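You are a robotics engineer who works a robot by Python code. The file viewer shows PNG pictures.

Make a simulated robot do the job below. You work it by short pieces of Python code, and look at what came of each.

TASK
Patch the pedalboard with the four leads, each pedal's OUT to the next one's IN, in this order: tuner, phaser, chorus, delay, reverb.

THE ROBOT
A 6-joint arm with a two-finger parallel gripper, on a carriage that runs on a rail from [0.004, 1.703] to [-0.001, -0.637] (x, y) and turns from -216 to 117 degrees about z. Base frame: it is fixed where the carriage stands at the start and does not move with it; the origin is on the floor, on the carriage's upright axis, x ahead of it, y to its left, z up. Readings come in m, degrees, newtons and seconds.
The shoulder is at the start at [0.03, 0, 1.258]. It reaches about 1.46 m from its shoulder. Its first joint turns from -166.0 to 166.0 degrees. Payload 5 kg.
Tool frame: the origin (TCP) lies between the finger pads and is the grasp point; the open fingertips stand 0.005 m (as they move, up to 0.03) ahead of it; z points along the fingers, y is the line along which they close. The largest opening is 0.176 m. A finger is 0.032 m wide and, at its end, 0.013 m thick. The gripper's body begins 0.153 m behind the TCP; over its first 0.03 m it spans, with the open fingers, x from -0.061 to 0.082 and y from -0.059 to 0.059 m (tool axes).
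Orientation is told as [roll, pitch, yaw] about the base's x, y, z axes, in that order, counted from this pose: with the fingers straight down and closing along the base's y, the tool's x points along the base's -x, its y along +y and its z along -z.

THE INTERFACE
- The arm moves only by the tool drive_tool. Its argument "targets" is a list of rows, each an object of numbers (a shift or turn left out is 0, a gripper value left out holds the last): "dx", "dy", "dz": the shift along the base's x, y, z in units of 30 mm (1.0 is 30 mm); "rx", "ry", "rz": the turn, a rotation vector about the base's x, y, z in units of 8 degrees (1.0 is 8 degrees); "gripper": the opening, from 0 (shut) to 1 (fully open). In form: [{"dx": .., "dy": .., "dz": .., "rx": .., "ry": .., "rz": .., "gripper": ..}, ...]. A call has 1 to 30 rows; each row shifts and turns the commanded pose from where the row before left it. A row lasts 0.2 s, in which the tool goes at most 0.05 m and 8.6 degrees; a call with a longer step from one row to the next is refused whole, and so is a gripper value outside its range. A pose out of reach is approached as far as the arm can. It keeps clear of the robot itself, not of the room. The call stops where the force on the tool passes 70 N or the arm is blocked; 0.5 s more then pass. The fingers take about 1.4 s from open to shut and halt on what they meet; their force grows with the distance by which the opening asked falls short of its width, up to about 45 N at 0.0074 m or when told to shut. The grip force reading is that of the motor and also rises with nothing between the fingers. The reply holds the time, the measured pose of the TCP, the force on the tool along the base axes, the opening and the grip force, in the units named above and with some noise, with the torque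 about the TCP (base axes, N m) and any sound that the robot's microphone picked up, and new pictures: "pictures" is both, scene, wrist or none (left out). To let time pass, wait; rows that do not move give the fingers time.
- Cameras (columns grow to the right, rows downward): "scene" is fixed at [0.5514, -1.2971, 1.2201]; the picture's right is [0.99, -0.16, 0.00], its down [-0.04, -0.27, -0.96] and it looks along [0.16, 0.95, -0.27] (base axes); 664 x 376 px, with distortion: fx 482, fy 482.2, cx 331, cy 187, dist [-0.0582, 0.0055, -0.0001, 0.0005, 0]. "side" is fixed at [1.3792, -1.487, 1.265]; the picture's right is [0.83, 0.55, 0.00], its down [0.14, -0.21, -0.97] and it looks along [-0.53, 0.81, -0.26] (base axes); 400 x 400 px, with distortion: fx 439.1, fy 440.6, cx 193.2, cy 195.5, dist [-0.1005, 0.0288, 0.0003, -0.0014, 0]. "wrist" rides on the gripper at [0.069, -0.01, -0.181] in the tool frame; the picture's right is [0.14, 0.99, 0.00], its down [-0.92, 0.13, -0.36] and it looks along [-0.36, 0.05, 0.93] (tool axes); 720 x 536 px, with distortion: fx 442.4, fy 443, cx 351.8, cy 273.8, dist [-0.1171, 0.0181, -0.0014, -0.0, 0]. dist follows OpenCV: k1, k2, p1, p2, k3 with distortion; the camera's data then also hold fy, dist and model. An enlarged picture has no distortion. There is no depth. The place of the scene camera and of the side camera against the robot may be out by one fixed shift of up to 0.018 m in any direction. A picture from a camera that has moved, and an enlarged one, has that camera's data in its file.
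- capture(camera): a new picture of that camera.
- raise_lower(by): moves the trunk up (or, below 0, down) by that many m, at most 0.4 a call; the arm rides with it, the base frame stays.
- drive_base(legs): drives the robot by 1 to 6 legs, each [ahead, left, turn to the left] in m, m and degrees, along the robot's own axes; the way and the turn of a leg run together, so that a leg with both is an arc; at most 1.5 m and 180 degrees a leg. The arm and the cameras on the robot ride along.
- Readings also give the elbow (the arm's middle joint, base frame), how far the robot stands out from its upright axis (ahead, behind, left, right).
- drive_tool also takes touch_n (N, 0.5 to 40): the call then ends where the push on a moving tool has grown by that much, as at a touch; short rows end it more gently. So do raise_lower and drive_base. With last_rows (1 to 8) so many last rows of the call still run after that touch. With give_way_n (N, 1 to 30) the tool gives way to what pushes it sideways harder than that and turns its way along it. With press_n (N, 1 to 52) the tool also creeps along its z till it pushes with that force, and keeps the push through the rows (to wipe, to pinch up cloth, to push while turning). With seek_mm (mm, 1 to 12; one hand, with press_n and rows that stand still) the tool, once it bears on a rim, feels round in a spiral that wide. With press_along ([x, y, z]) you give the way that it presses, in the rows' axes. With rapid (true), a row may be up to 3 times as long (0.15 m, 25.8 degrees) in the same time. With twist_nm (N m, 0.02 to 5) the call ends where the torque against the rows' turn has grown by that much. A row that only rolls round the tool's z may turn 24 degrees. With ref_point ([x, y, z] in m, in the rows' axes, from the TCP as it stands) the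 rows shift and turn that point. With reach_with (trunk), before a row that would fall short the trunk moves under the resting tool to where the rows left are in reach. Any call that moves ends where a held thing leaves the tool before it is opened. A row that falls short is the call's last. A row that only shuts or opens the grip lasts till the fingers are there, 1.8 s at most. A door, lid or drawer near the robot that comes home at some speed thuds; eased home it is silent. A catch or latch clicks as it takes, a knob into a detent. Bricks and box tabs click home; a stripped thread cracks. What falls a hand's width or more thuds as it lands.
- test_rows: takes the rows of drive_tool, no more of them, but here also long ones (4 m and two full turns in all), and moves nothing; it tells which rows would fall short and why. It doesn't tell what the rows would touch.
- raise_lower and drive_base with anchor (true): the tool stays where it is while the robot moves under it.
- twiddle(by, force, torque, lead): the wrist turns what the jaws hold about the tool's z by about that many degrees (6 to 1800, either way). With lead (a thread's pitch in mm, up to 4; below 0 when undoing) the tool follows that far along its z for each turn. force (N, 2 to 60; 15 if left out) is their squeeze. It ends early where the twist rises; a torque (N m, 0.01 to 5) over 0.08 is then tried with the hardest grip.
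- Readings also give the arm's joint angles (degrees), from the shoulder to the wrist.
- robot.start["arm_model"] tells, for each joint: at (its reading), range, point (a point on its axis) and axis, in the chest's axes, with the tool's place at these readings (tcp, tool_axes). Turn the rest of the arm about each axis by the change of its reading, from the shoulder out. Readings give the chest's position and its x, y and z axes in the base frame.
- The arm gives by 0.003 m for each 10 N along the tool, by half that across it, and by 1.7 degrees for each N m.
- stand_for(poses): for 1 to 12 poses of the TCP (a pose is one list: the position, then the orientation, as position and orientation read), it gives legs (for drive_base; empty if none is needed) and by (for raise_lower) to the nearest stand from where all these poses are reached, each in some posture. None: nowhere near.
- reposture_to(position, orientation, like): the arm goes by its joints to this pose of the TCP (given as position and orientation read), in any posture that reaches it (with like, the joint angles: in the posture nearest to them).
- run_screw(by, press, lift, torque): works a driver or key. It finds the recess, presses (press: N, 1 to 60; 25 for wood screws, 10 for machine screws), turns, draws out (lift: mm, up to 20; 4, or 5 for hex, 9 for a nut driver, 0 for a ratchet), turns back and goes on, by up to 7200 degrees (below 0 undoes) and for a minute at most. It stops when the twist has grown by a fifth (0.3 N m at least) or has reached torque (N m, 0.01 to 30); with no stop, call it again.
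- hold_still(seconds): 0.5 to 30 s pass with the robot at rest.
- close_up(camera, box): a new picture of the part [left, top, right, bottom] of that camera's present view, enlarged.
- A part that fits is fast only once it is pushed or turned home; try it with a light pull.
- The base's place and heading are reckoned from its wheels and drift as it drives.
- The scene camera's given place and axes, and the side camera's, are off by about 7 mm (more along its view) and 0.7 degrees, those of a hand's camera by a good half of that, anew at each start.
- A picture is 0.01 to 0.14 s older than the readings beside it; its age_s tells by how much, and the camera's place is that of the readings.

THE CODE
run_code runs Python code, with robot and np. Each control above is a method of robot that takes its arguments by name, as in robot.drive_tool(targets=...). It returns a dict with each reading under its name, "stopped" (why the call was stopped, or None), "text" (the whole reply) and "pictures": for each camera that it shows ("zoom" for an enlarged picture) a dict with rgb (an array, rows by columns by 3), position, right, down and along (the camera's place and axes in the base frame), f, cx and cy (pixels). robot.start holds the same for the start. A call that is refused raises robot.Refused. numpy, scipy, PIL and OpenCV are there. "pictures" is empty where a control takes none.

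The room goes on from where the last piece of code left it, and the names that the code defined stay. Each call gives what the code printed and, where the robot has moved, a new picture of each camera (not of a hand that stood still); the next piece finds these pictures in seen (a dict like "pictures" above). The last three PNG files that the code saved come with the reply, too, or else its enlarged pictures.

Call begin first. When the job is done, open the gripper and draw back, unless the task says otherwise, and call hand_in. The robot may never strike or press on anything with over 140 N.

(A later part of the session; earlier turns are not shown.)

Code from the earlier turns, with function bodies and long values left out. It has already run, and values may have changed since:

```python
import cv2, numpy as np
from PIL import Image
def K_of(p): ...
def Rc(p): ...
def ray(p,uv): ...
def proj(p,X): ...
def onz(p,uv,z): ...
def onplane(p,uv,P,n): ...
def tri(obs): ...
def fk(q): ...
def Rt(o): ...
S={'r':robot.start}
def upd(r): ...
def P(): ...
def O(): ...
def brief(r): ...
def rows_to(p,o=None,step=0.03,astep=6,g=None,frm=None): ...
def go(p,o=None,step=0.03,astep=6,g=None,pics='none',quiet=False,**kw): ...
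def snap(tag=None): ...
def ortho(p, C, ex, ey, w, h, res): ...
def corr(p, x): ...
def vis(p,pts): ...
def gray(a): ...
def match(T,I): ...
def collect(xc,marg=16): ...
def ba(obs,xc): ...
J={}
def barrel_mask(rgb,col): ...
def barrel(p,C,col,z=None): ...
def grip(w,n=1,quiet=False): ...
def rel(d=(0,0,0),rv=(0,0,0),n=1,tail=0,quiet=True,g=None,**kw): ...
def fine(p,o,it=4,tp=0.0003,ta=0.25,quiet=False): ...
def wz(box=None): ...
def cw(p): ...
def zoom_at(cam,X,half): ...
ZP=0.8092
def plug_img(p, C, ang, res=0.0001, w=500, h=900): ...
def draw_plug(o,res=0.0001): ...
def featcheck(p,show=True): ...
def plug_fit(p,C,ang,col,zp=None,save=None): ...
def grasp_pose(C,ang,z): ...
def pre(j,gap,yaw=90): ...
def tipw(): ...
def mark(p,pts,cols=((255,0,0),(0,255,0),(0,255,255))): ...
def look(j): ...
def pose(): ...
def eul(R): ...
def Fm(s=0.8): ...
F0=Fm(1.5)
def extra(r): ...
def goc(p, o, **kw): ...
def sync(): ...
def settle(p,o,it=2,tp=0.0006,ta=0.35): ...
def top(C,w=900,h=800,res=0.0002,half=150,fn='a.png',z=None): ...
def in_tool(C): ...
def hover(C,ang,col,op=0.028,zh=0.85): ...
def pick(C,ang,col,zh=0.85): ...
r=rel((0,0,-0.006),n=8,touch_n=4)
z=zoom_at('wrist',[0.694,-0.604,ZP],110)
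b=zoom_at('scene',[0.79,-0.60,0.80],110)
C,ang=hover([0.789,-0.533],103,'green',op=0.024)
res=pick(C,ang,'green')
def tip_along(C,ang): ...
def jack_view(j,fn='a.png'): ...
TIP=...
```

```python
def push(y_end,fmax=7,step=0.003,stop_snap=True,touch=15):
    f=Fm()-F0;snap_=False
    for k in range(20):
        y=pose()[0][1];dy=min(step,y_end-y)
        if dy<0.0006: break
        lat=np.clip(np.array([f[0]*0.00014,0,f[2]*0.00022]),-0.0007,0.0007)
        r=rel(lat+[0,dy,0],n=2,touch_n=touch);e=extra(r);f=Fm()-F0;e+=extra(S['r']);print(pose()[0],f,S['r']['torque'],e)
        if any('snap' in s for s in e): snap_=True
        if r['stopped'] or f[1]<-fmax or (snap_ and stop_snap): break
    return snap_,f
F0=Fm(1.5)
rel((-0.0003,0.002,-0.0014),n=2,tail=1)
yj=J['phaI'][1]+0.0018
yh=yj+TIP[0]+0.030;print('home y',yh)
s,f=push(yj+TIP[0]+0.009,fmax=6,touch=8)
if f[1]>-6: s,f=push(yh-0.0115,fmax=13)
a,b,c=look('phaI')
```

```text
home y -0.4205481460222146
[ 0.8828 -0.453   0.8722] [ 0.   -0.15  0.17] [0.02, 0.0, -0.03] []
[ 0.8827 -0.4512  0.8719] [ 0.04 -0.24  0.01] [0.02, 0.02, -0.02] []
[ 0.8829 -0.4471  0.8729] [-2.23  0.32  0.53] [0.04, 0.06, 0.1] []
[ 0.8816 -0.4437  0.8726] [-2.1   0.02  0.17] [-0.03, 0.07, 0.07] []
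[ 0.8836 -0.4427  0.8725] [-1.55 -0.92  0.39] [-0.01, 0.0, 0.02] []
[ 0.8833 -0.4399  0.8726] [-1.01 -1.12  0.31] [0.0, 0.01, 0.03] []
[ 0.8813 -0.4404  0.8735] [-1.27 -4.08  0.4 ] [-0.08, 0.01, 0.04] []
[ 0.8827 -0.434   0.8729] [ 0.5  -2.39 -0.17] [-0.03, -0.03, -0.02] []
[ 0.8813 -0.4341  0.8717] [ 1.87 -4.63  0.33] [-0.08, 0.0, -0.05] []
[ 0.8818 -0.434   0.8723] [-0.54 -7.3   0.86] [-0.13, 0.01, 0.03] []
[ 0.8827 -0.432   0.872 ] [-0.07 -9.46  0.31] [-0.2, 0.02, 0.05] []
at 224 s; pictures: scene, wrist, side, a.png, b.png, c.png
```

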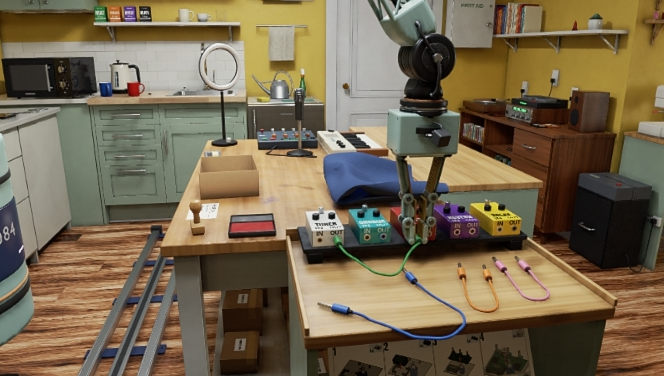

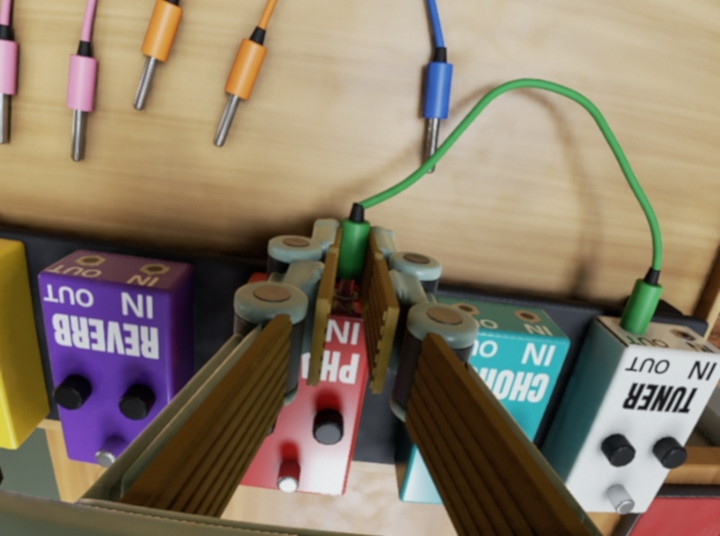

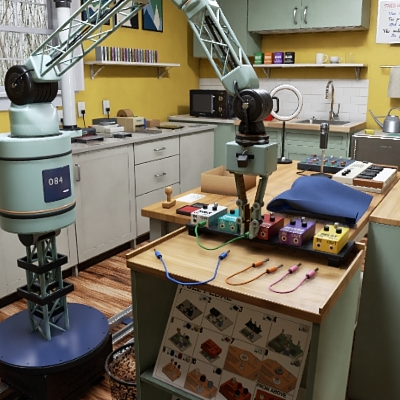

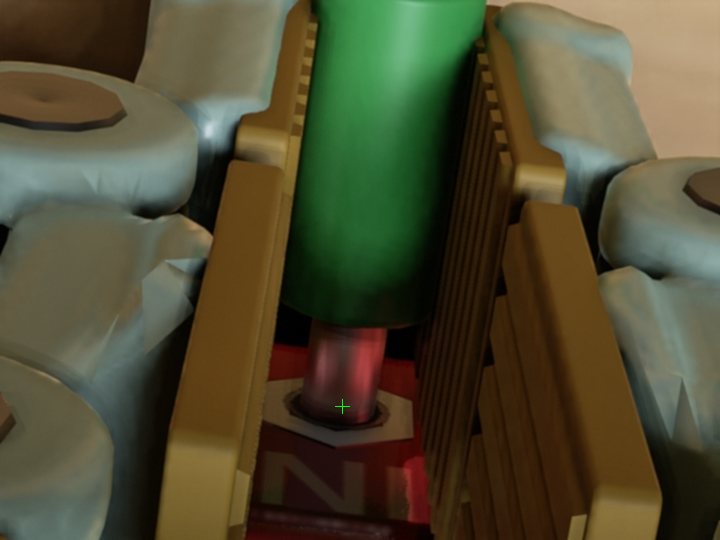

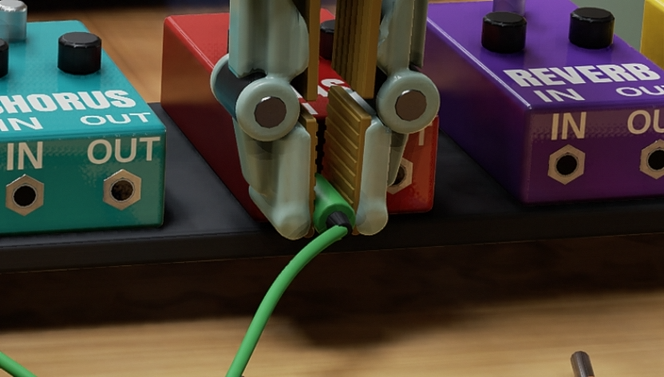

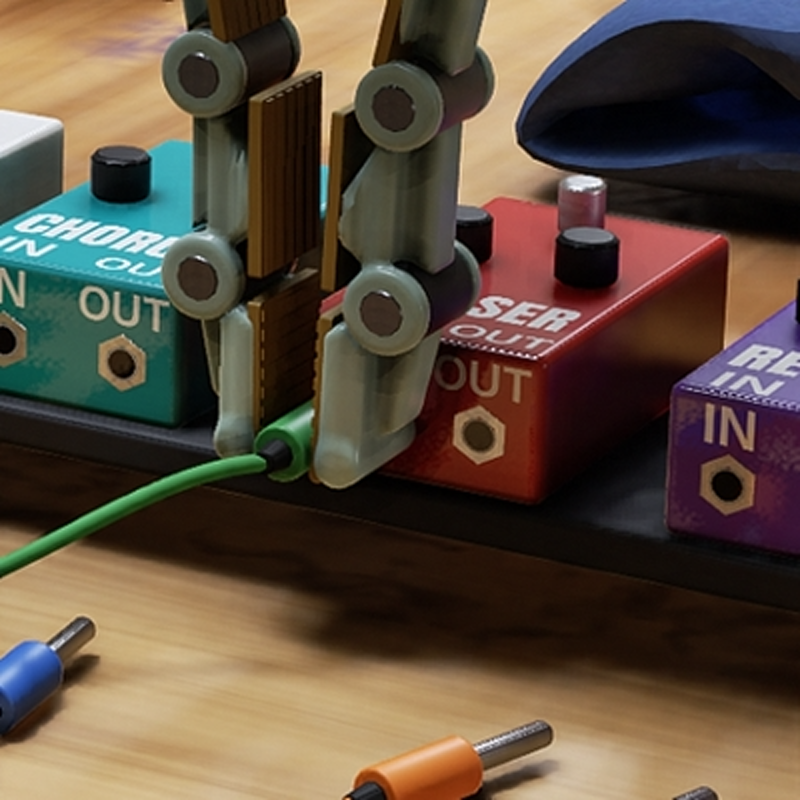

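```python
def relax():
    for k in range(5):
        f=Fm()-F0
        if abs(f[1])<1.8: break
        rel((np.clip(f[0]*0.00012,-.0005,.0005),np.clip(f[1]*0.00022,-0.002,0.002),np.clip(f[2]*0.0002,-.0005,.0005)))
    print('relaxed',f,pose()[0])
relax()
grip(0.019,2)
rel((0,-0.0095,0),n=5,tail=1,touch_n=5,quiet=False)
a=zoom_at('wrist',J['phaI']+[0,-0.025,0],70);Image.fromarray(a['rgb']).save('a.png')
c=zoom_at('side',J['phaI'],34);Image.fromarray(cv2.resize(c['rgb'],None,fx=2,fy=2,interpolation=cv2.INTER_CUBIC)).save('c.png')
print(pose()[0])
```

```text
relaxed [-0.03 -1.23 -0.09] [ 0.8824 -0.4324  0.8727]
pos [0.8828, -0.432, 0.8725] ori [0.1, -0.2, 89.8] F [0.2, 0.3, 0.5] T [0.0, 0.03, 0.01] w 0.0194 gf 0.2 stop None {}
pos [0.8807, -0.4413, 0.8726] ori [0.0, -0.2, 89.6] F [0.7, 0.1, -0.7] T [0.01, -0.03, 0.02] w 0.0189 gf 0.1 stop None {}
[ 0.8817 -0.4423  0.8735]
at 229 s; pictures: scene, wrist, side, a.png, c.png
```

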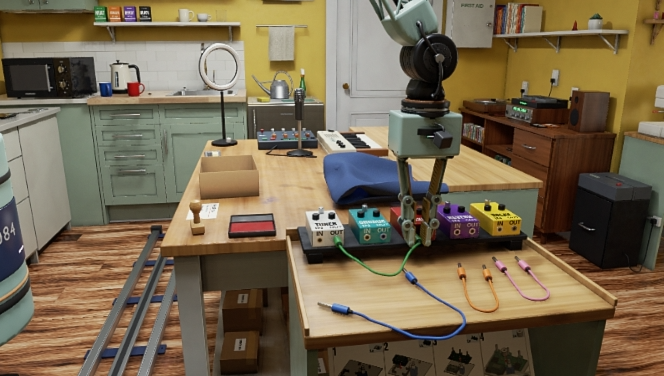

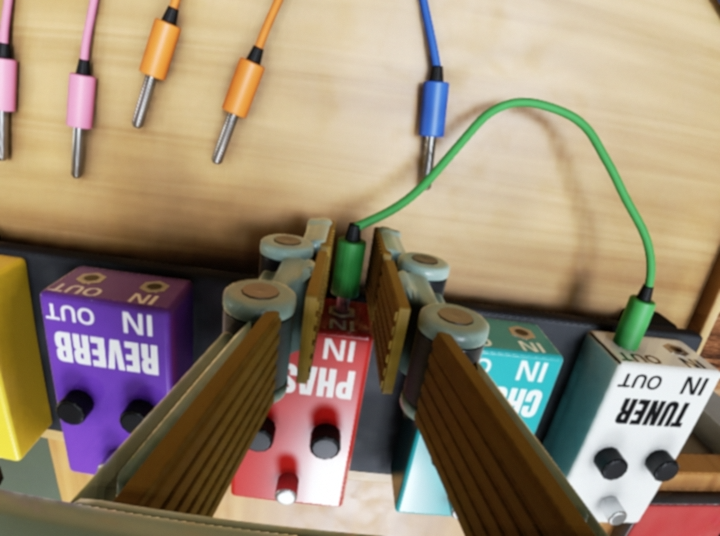

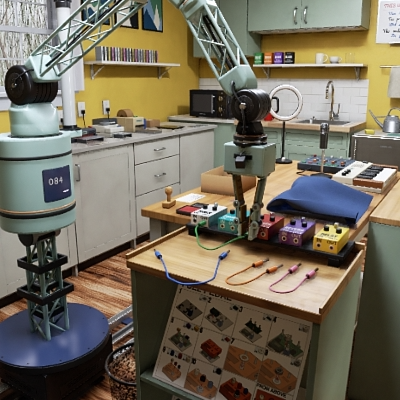

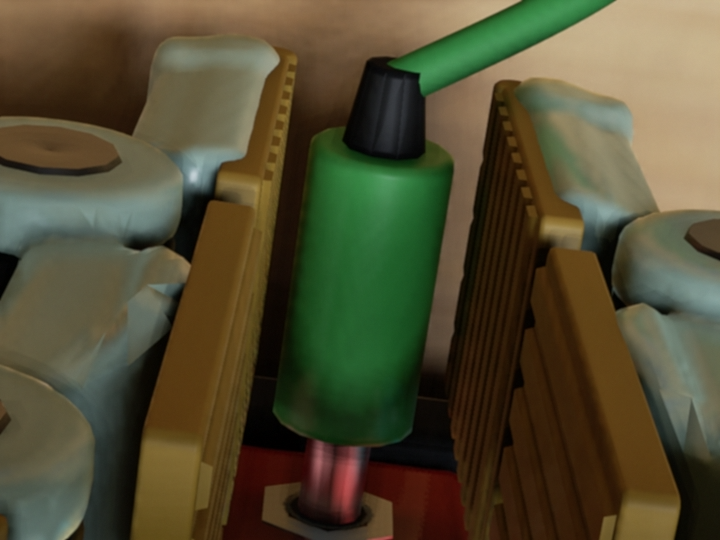

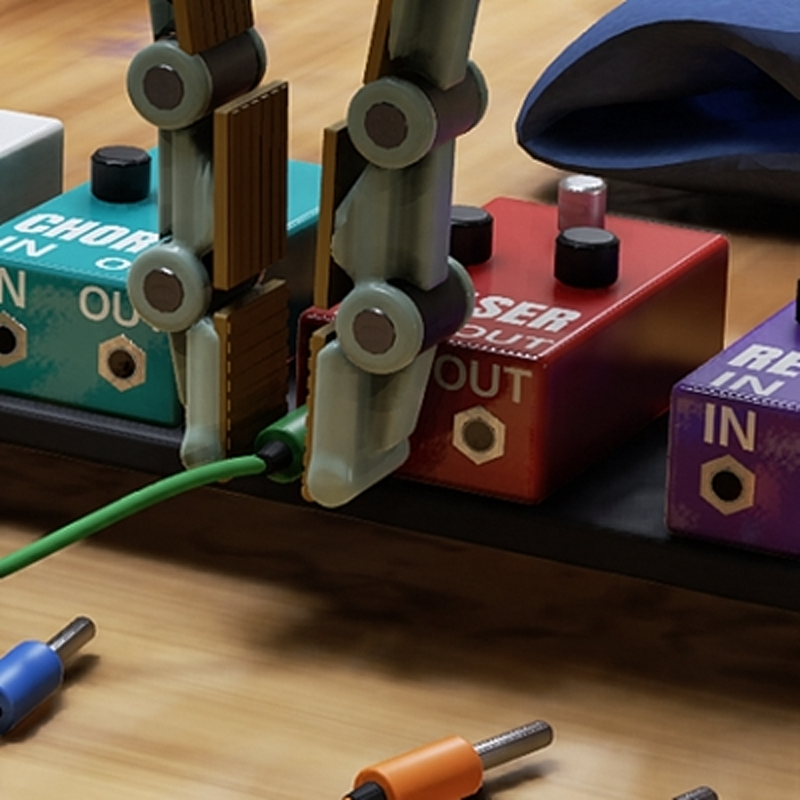

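```python
def finish():
    # firm up against the end stop, then a light pull, then relax
    f=Fm()-F0
    for k in range(3):
        if f[1]<-14: break
        r=rel((0,0.001,0),touch_n=12);f=Fm()-F0;print('seat',pose()[0],f,extra(r))
    for k in range(9):
        r=rel((0,-0.0015 if f[1]<-7 else -0.0008,0));f=Fm()-F0
        if f[1]>2.5: break
    print('pull',pose()[0],f,extra(r))
    for k in range(4):
        r=rel((0,0.0009,0));f=Fm()-F0
        if f[1]<-4: break
    print('reseat',pose()[0],f,extra(r))
    relax()
rel((0.0004,0,-0.0003),tail=1)
grip(0.016,quiet=True);grip(0.0,2);print(Fm()-F0)
s,f=push(-0.4285,fmax=16,step=0.0025)
print(s)
if s: finish()
a,b,c=look('phaI')
```

```text
pos [0.8805, -0.4414, 0.8726] ori [0.2, -0.2, 89.6] F [-1.6, 0.2, -0.1] T [-0.02, 0.02, 0.03] w 0.0135 gf 44.4 stop None {}
[-0.99  0.02  0.48]
[ 0.8818 -0.442   0.8726] [-1.83 -7.35  0.59] [-0.09, 0.05, 0.09] []
[ 0.8817 -0.4383  0.8723] [-0.15 -8.36  0.72] [-0.2, 0.01, 0.01] []
[ 0.8824 -0.436   0.8714] [ 0.05 -8.57  0.38] [-0.23, 0.04, 0.02] []
[ 0.8818 -0.4335  0.8724] [ 0.39 -8.35  0.35] [-0.27, 0.02, 0.03] []
[ 0.8824 -0.4318  0.8732] [-0.09 -8.83  0.53] [-0.18, -0.01, 0.01] ['heard: snap']
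True
seat [ 0.883  -0.4309  0.8726] [ -0.08 -11.47   0.27] []
seat [ 0.883  -0.4309  0.8726] [ -0.01 -13.58   0.1 ] []
seat [ 0.8829 -0.4309  0.8727] [ -0.14 -16.71   0.31] []
pull [ 0.8821 -0.4313  0.8719] [ 0.42  3.2  -2.15] []
reseat [ 0.8823 -0.431   0.8735] [-1.88 -6.27  0.46] []
relaxed [-0.76 -0.96 -0.42] [ 0.8817 -0.4304  0.8724]
at 260 s; pictures: scene, wrist, side, a.png, b.png, c.png
```

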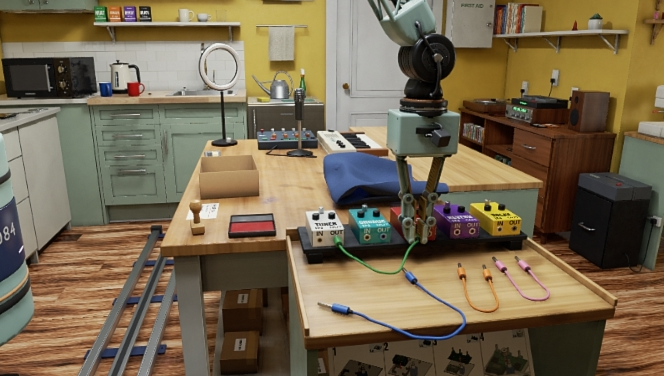

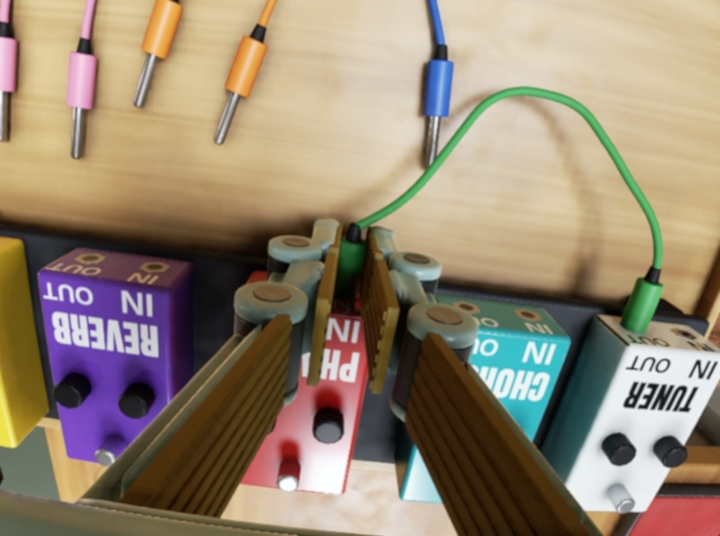

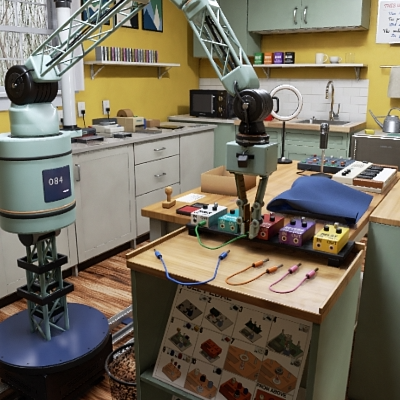

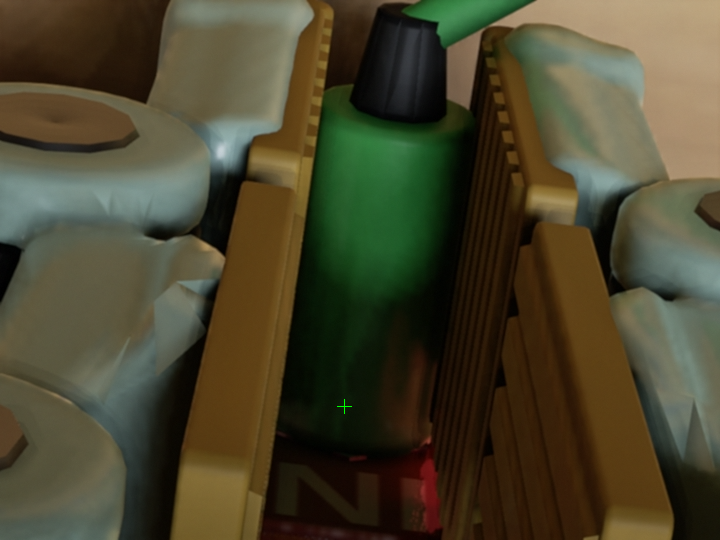

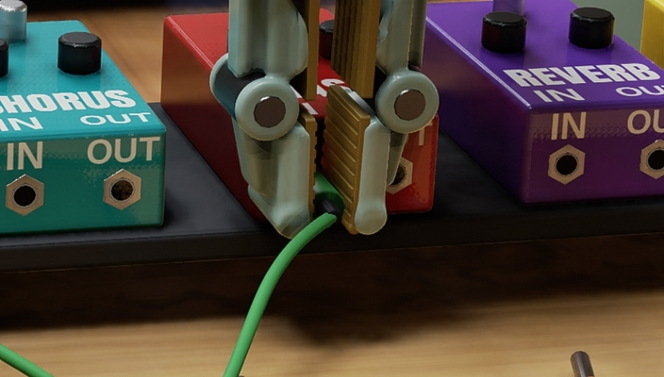

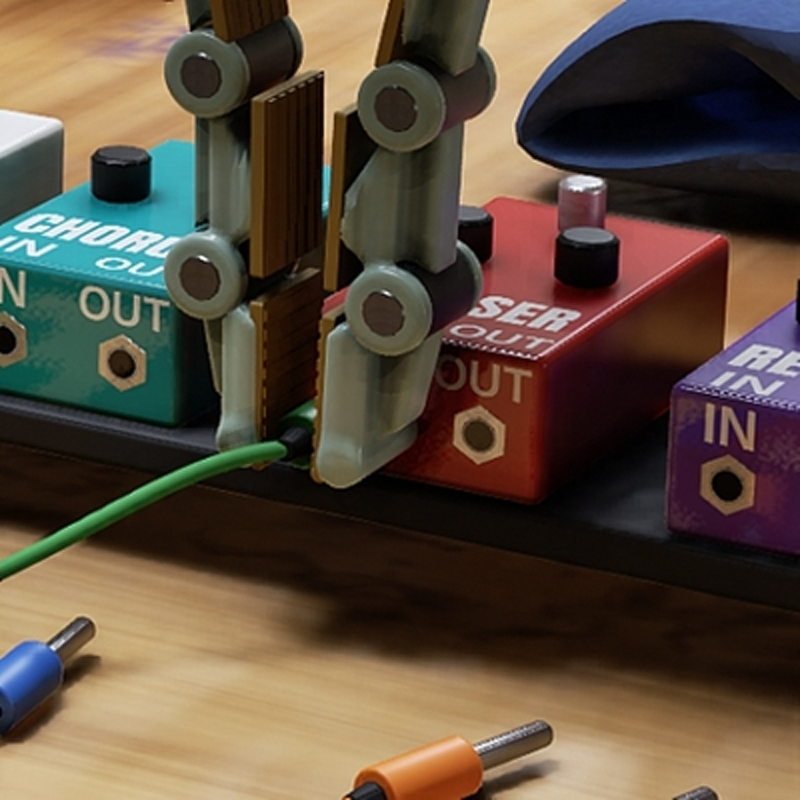

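```python
def release():
    grip(0.0195,2,quiet=True)
    r=rel((0,-0.001,0.055),n=9,tail=1,touch_n=6,quiet=False);sync()
    return r
def overview(x=0.89,y=-0.56,z=1.0):
    goc([x,y,z],[0,0,90],quiet=True);grip(0.176,quiet=True);robot.hold_still(seconds=0.5)
    top([x,-0.55,0.81],w=1300,h=800,res=0.0004,half=0)
    b=zoom_at('scene',[0.88,-0.52,0.82],165);Image.fromarray(b['rgb']).save('b.png')
release();overview()
```

```text
pos [0.8817, -0.4331, 0.9288] ori [0.0, 0.1, 89.8] F [-0.7, -0.6, -0.8] T [0.07, -0.02, 0.02] w 0.0188 gf 0.0 stop None {}
at 268 s; pictures: scene, wrist, side, a.png, b.png
```

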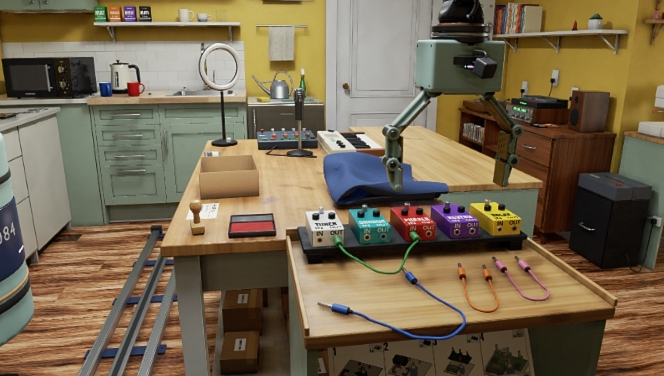

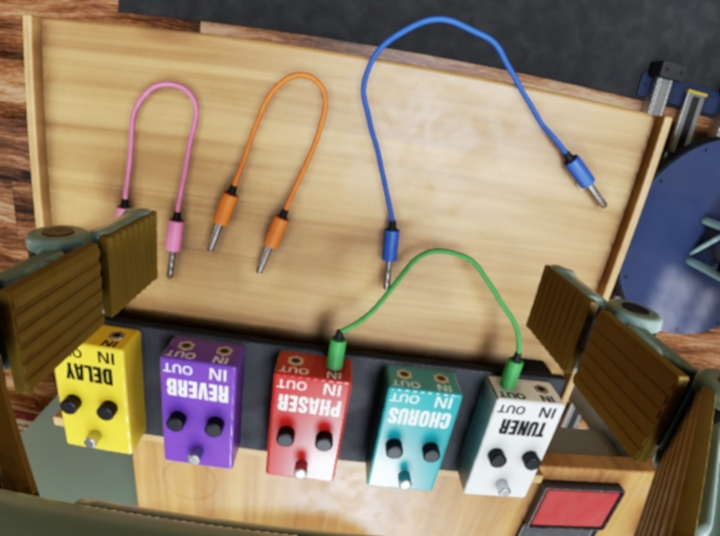

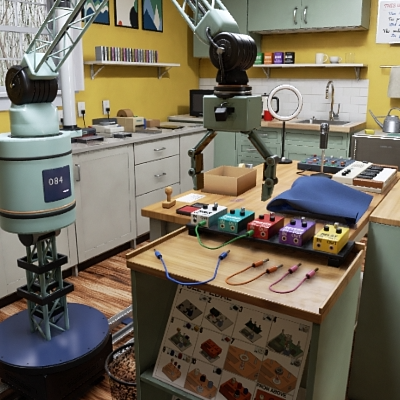

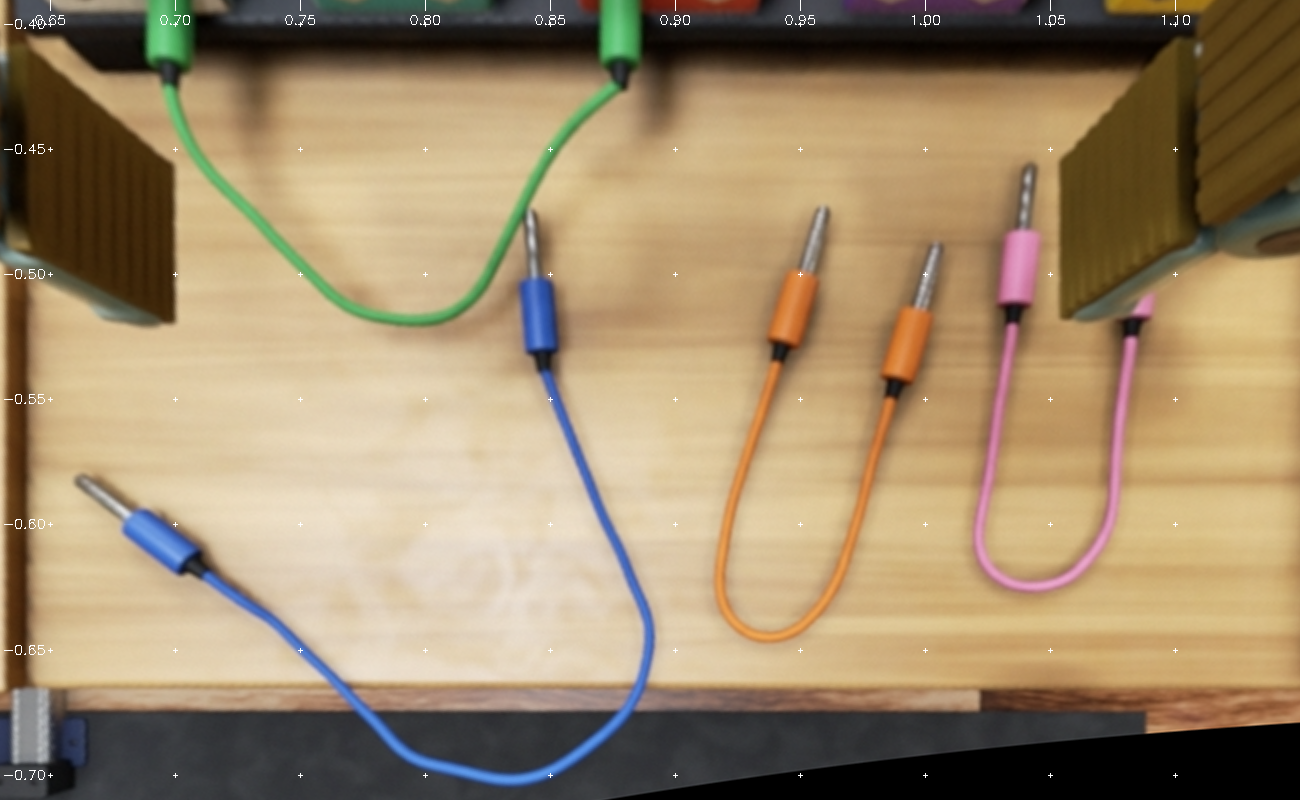

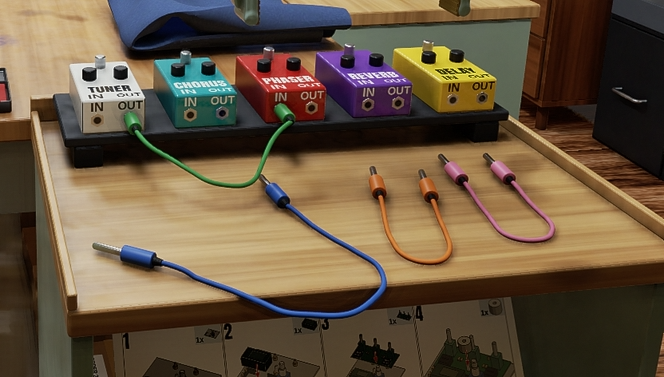

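```python
BACK=0.016
C,ang=hover([0.845,-0.516],94,'blue',op=0.022,zh=0.86)
```

```text
plug [ 0.8447 -0.5129  0.8092] 95.6 size [12.4094 28.2097]
at 273 s; pictures: scene, wrist, side, b.png, a.png
```

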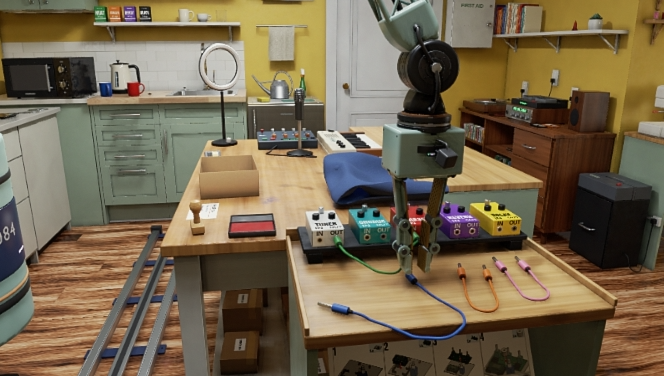

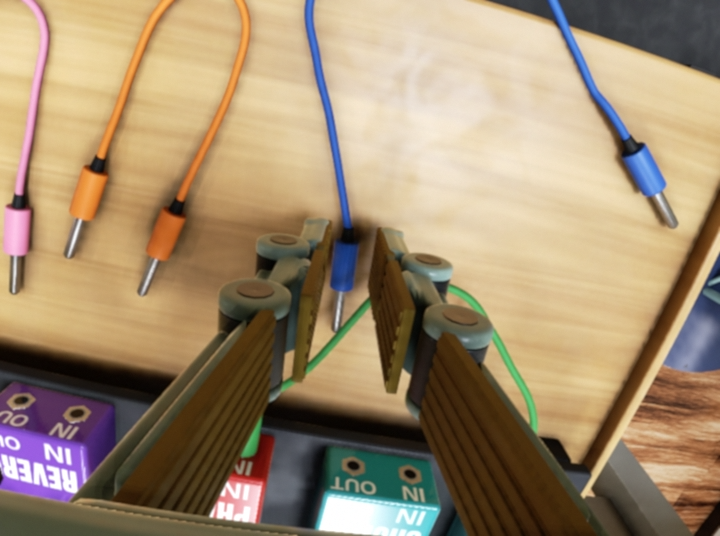

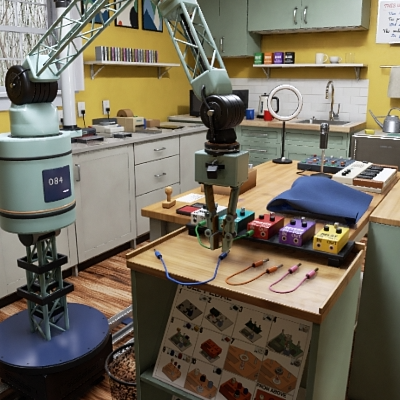

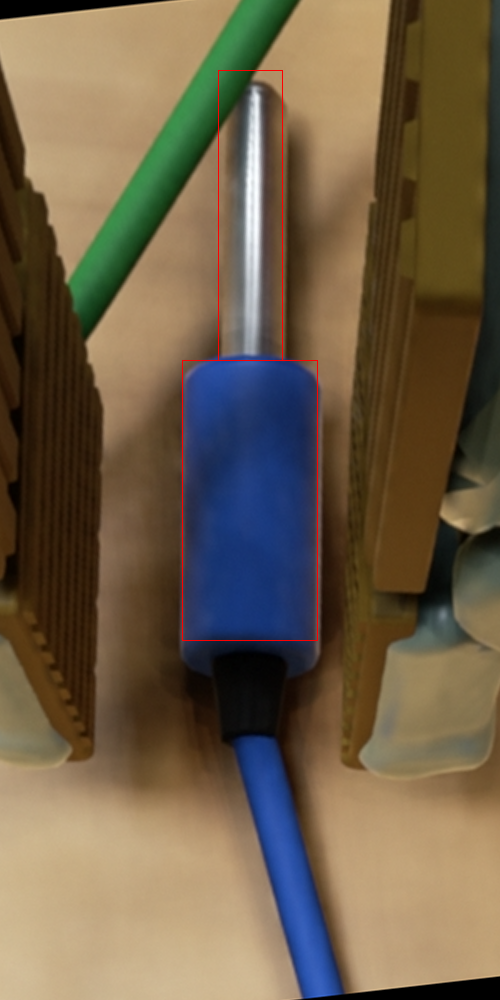

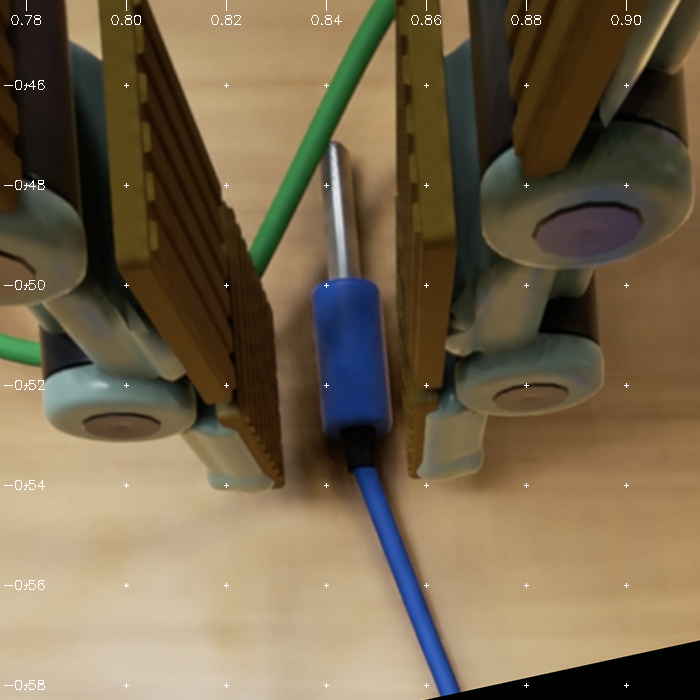

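```python
res=pick(C,ang,'blue',zh=0.855)
if res:
    p,R=pose();go(p+[0.004,-0.016,0.003],step=0.003)
    go(p+[0.004,-0.02,0.025],step=0.004)
    go([0.812,-0.568,0.853],[0,0,118],step=0.005,astep=3)
    go([0.776,-0.592,0.845],[0,0,140],step=0.005,astep=3)
    go([0.776,-0.592,0.834],[0,0,140],step=0.003,touch_n=4)
    b=zoom_at('scene',[0.79,-0.60,0.80],110);Image.fromarray(b['rgb']).save('b.png')
    top([0.78,-0.58,0.81],w=1000,h=700,res=0.0004,half=0)
```

```text
settle [ 0.3056  0.2202 -0.279 ] [ 0.0982 -0.0791 95.8434]
pos [0.8461, -0.53, 0.8344] ori [0.0, 0.0, 95.7] F [0.1, -0.4, 0.4] T [0.01, -0.02, -0.02] w 0.0217 gf 0.1 stop None {}
plug [ 0.8441 -0.5149  0.8092] 95.1 size [12.2332 27.764 ]
in tool [-0.0153 -0.0007  0.0237]
down [ 0.8475 -0.5295  0.8284] stopped in row 8: the force on the tool changed by as much as was asked; the commanded pose now lies on the row's line, as far along as the tool got
pos [0.847, -0.5301, 0.8292] ori [0.0, 0.0, 95.7] F [-0.5, -0.3, 0.4] T [-0.01, 0.01, -0.02] w 0.0136 gf 44.2 stop None {}
[0.05 0.31 0.42]
gripped at [ 0.8475 -0.5296  0.8284] [-0.0821 -0.131  95.7944]
pos [0.853, -0.5466, 0.832] ori [0.0, -0.1, 95.7] F [0.8, -0.2, 0.0] T [0.0, 0.01, 0.0] w 0.0136 gf 44.9 stop None {}
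pos [0.8511, -0.5501, 0.8545] ori [-0.1, 0.0, 95.7] F [0.5, 0.6, 0.4] T [0.01, -0.02, 0.03] w 0.0136 gf 44.5 stop None {}
pos [0.8109, -0.5694, 0.8546] ori [0.1, -0.1, 117.9] F [0.6, 0.0, -0.9] T [0.0, 0.03, 0.01] w 0.0136 gf 44.4 stop None {}
pos [0.7762, -0.5928, 0.8464] ori [-0.1, -0.1, 140.0] F [-0.4, -0.6, -0.5] T [-0.01, 0.01, 0.0] w 0.0136 gf 44.7 stop None {}
pos [0.7765, -0.5926, 0.8348] ori [-0.1, -0.1, 139.9] F [1.2, 0.4, -0.8] T [-0.01, 0.0, 0.01] w 0.0136 gf 44.9 stop None {}
at 291 s; pictures: scene, wrist, side, b.png, a.png
```

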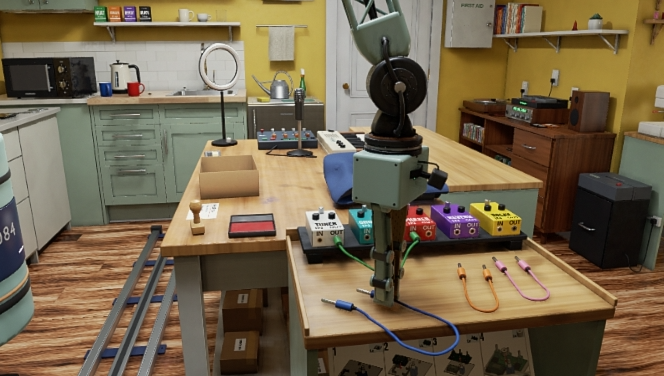

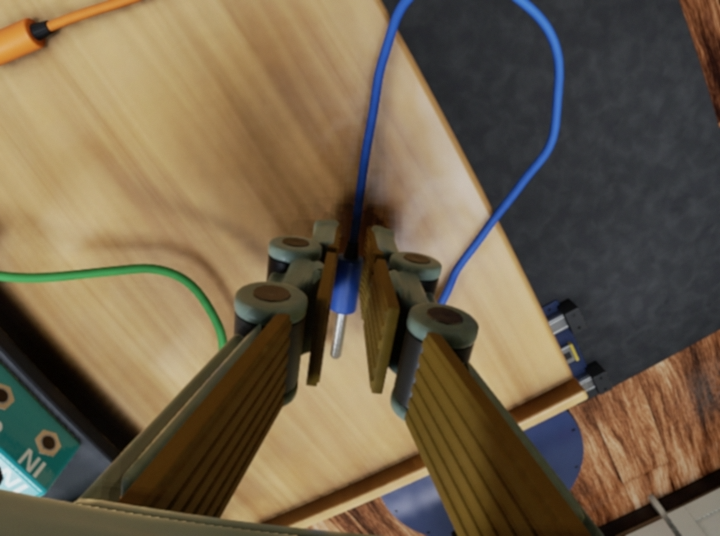

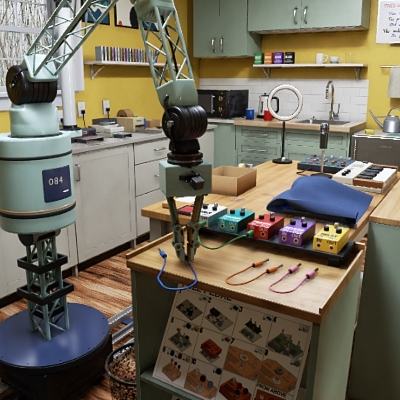

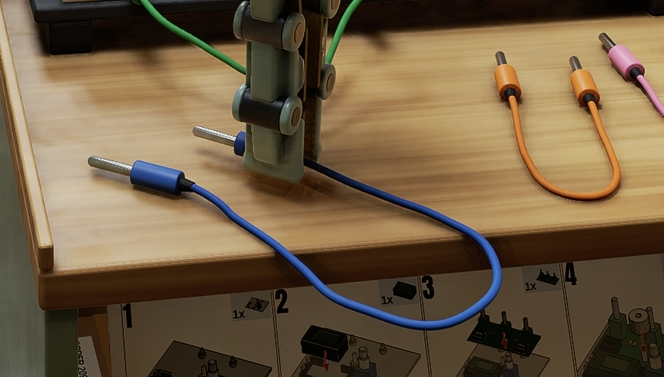

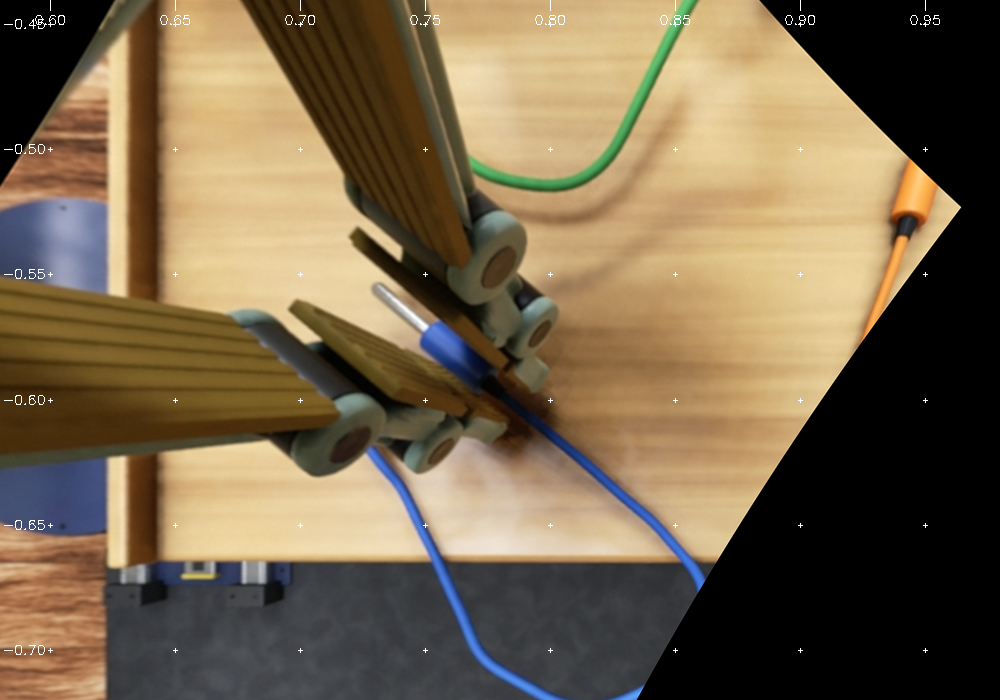

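```python
go([0.750,-0.566,0.834],[0,0,140],step=0.004,touch_n=5)
r=rel((0,0,-0.006),n=8,touch_n=4);print(pose()[0],r['stopped']);rel((0,0,0.0007))
grip(0.019,2);robot.hold_still(seconds=1.5)
grip(0.026,2);robot.hold_still(seconds=2)
b=zoom_at('scene',[0.79,-0.60,0.80],110);Image.fromarray(b['rgb']).save('b.png')
top([0.75,-0.58,0.81],w=900,h=800,res=0.0003,half=0)
```

```text
pos [0.7504, -0.5667, 0.8346] ori [-0.1, 0.1, 139.9] F [0.6, 1.0, -0.7] T [-0.03, -0.01, -0.02] w 0.0136 gf 44.6 stop None {}
[ 0.751  -0.5668  0.8292] None
pos [0.7501, -0.5666, 0.8281] ori [-0.1, 0.0, 139.9] F [0.7, -0.2, -0.2] T [0.0, -0.04, 0.01] w 0.0192 gf 0.0 stop None {}
pos [0.7501, -0.5666, 0.8283] ori [-0.1, 0.0, 139.9] F [0.0, -0.3, 0.5] T [-0.03, 0.08, -0.02] w 0.0259 gf 0.0 stop None {}
at 301 s; pictures: scene, wrist, side, b.png, a.png
```

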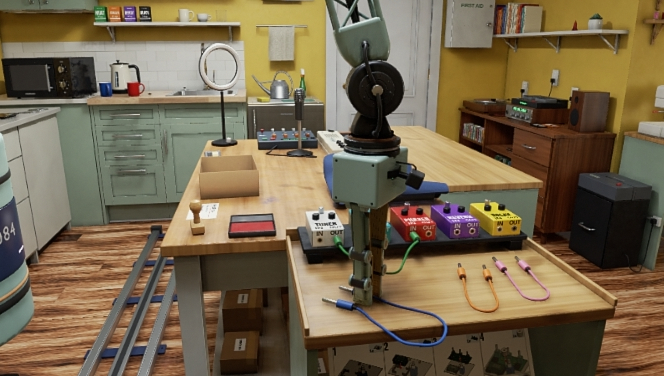

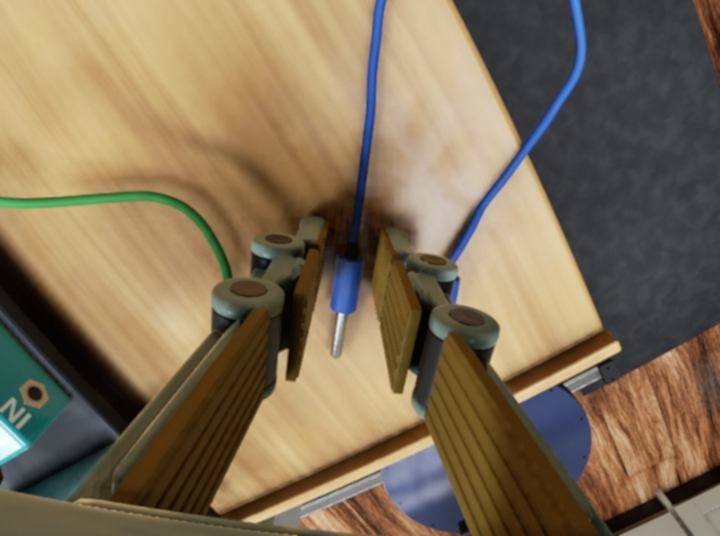

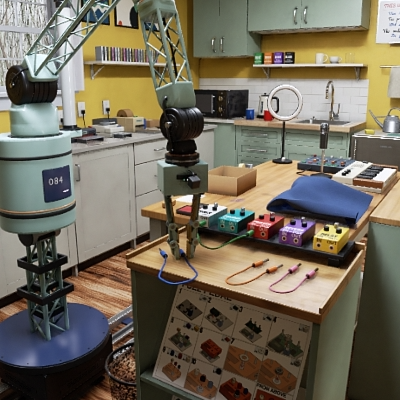

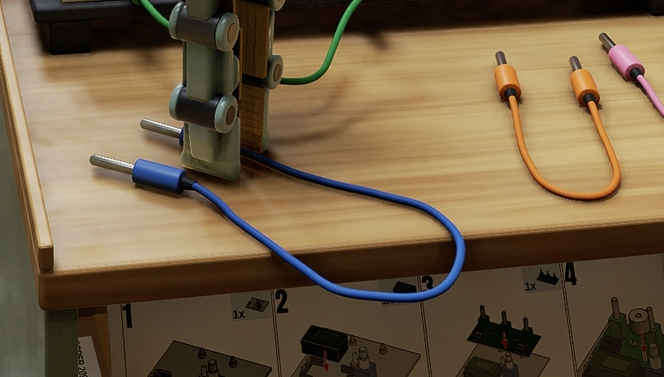

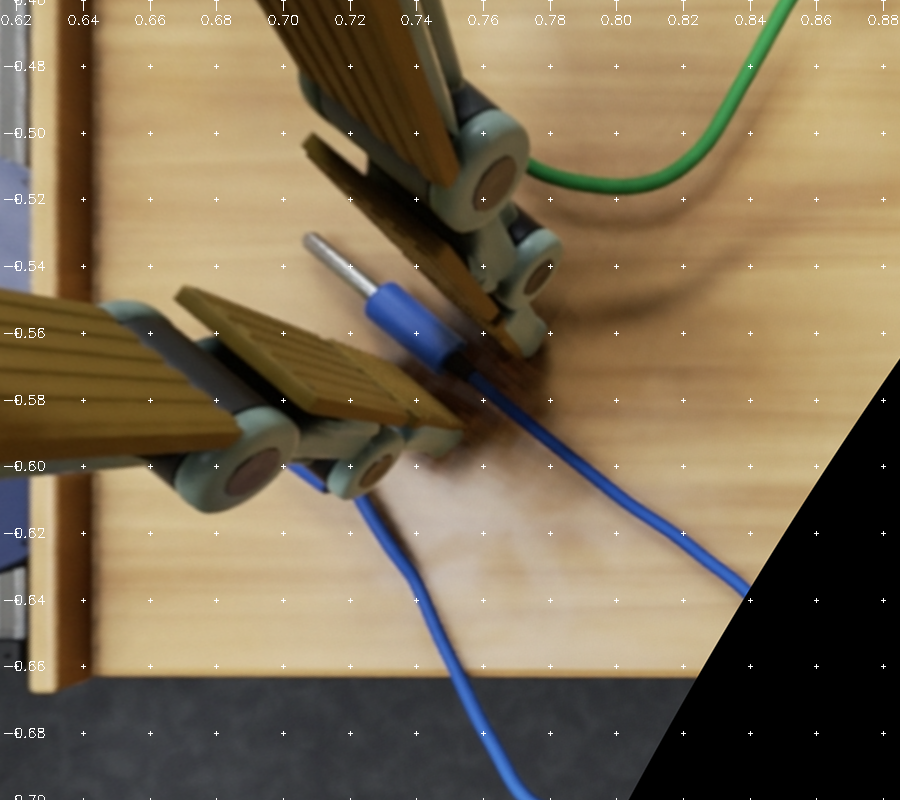

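```python
rel((0,0,0.055),n=7,tail=1)
BACK=0.0065
goc([0.93,-0.53,0.885],[0,0,80],quiet=True)
C,ang=hover([0.9475,-0.513],74,'orange',op=0.026)
```

```text
plug [ 0.948  -0.5119  0.8092] 73.4 size [14.1082 29.2025]
at 307 s; pictures: scene, wrist, side, b.png, a.png
```

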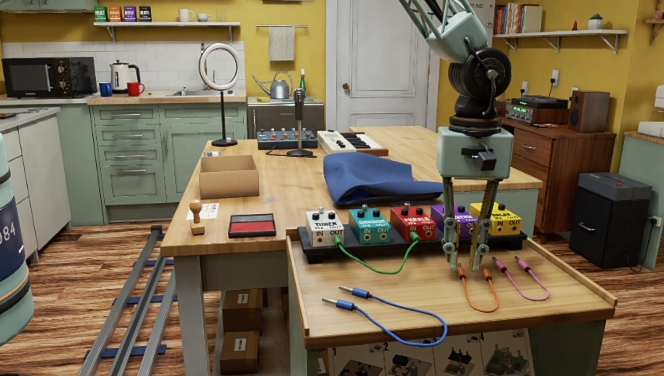

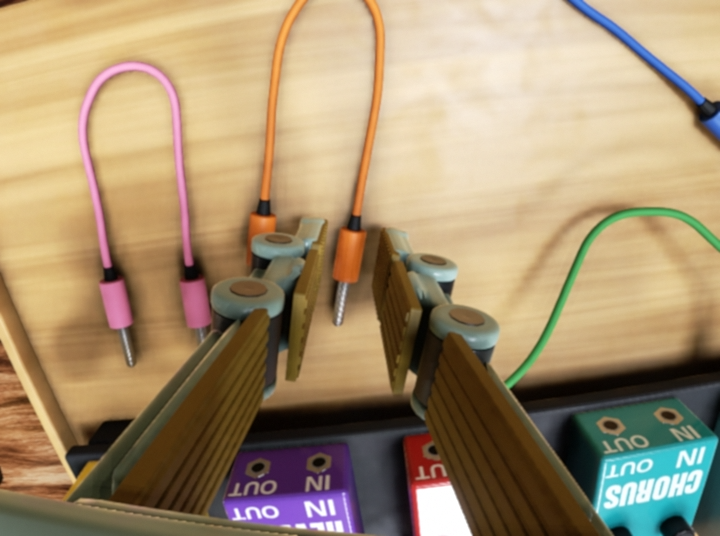

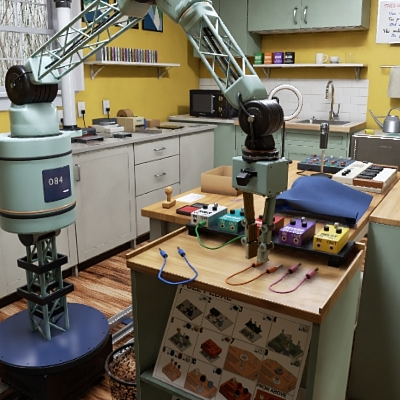

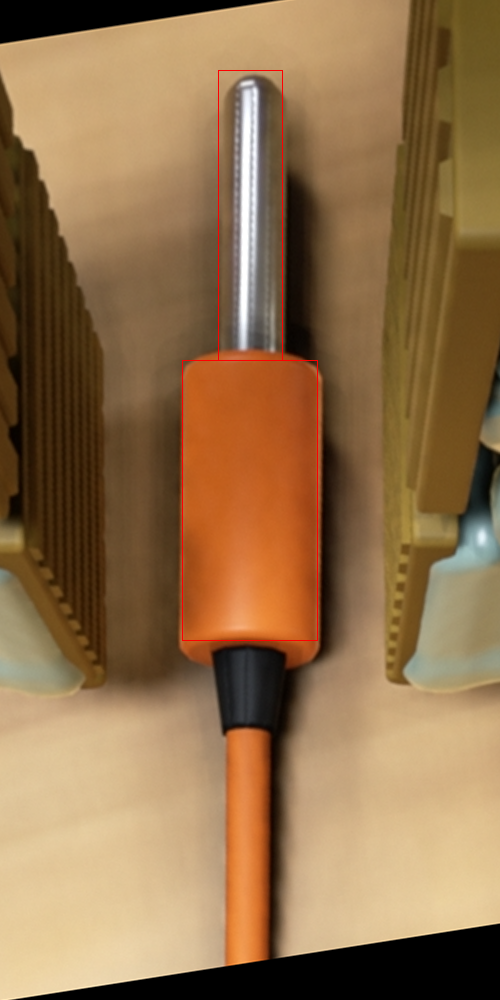

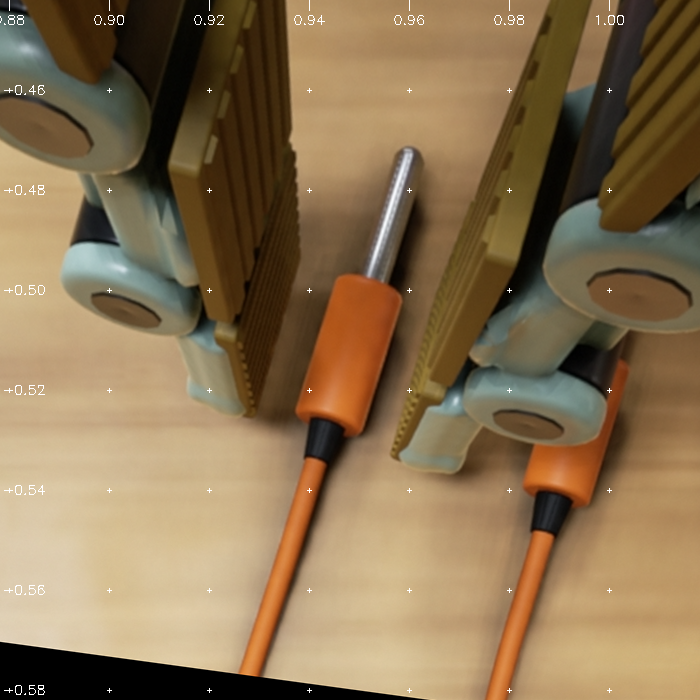

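```python
res=pick(C,ang,'orange')
if res:
    TIP=np.array([-tip_along(*res),0.0014,0.0212]);print(TIP)
    p,R=pose();go(p+[0,0,0.02],step=0.005)
    go([0.87,-0.52,0.882],[0,0,88],step=0.006,astep=3)
    go([0.786,-0.515,0.884],[0,0,90],step=0.006,astep=3)
    b=zoom_at('scene',[0.86,-0.53,0.82],120);Image.fromarray(b['rgb']).save('c.png')
    top([0.84,-0.54,0.81],w=1000,h=700,res=0.0004,half=0)
```

```text
settle [-0.0078  1.0741  1.4831] [-0.1501 -0.0847 73.6332]
pos [0.9452, -0.5178, 0.8337] ori [-0.2, -0.1, 73.5] F [0.4, -0.4, -0.5] T [0.01, 0.02, -0.01] w 0.0259 gf 0.0 stop None {}
plug [ 0.9476 -0.5118  0.8092] 73.4 size [13.7528 28.9041]
in tool [-0.0054 -0.0001  0.024 ]
down [ 0.9464 -0.5184  0.8277] stopped in row 9: the force on the tool changed by as much as was asked; the commanded pose now lies on the row's line, as far along as the tool got
pos [0.9458, -0.5185, 0.8292] ori [0.1, 0.0, 73.4] F [-0.5, 0.8, 0.1] T [0.01, -0.02, 0.01] w 0.0134 gf 44.8 stop None {}
[-0.34 -0.02  0.5 ]
gripped at [ 0.946  -0.5185  0.8277] [ 0.0317  0.1421 73.2524]
[-0.0499  0.0014  0.0212]
pos [0.9453, -0.518, 0.8493] ori [0.0, 0.0, 73.4] F [-0.3, -0.3, -0.6] T [0.01, -0.05, 0.02] w 0.0134 gf 44.5 stop None {}
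pos [0.8709, -0.5207, 0.8828] ori [0.1, -0.3, 88.0] F [-0.4, 0.7, -0.2] T [0.01, 0.05, -0.02] w 0.0134 gf 44.6 stop None {}
pos [0.786, -0.5163, 0.886] ori [-0.1, -0.3, 89.9] F [-1.0, 0.0, -0.1] T [0.01, -0.04, -0.03] w 0.0134 gf 44.4 stop None {}
at 324 s; pictures: scene, wrist, side, b.png, c.png, a.png
```

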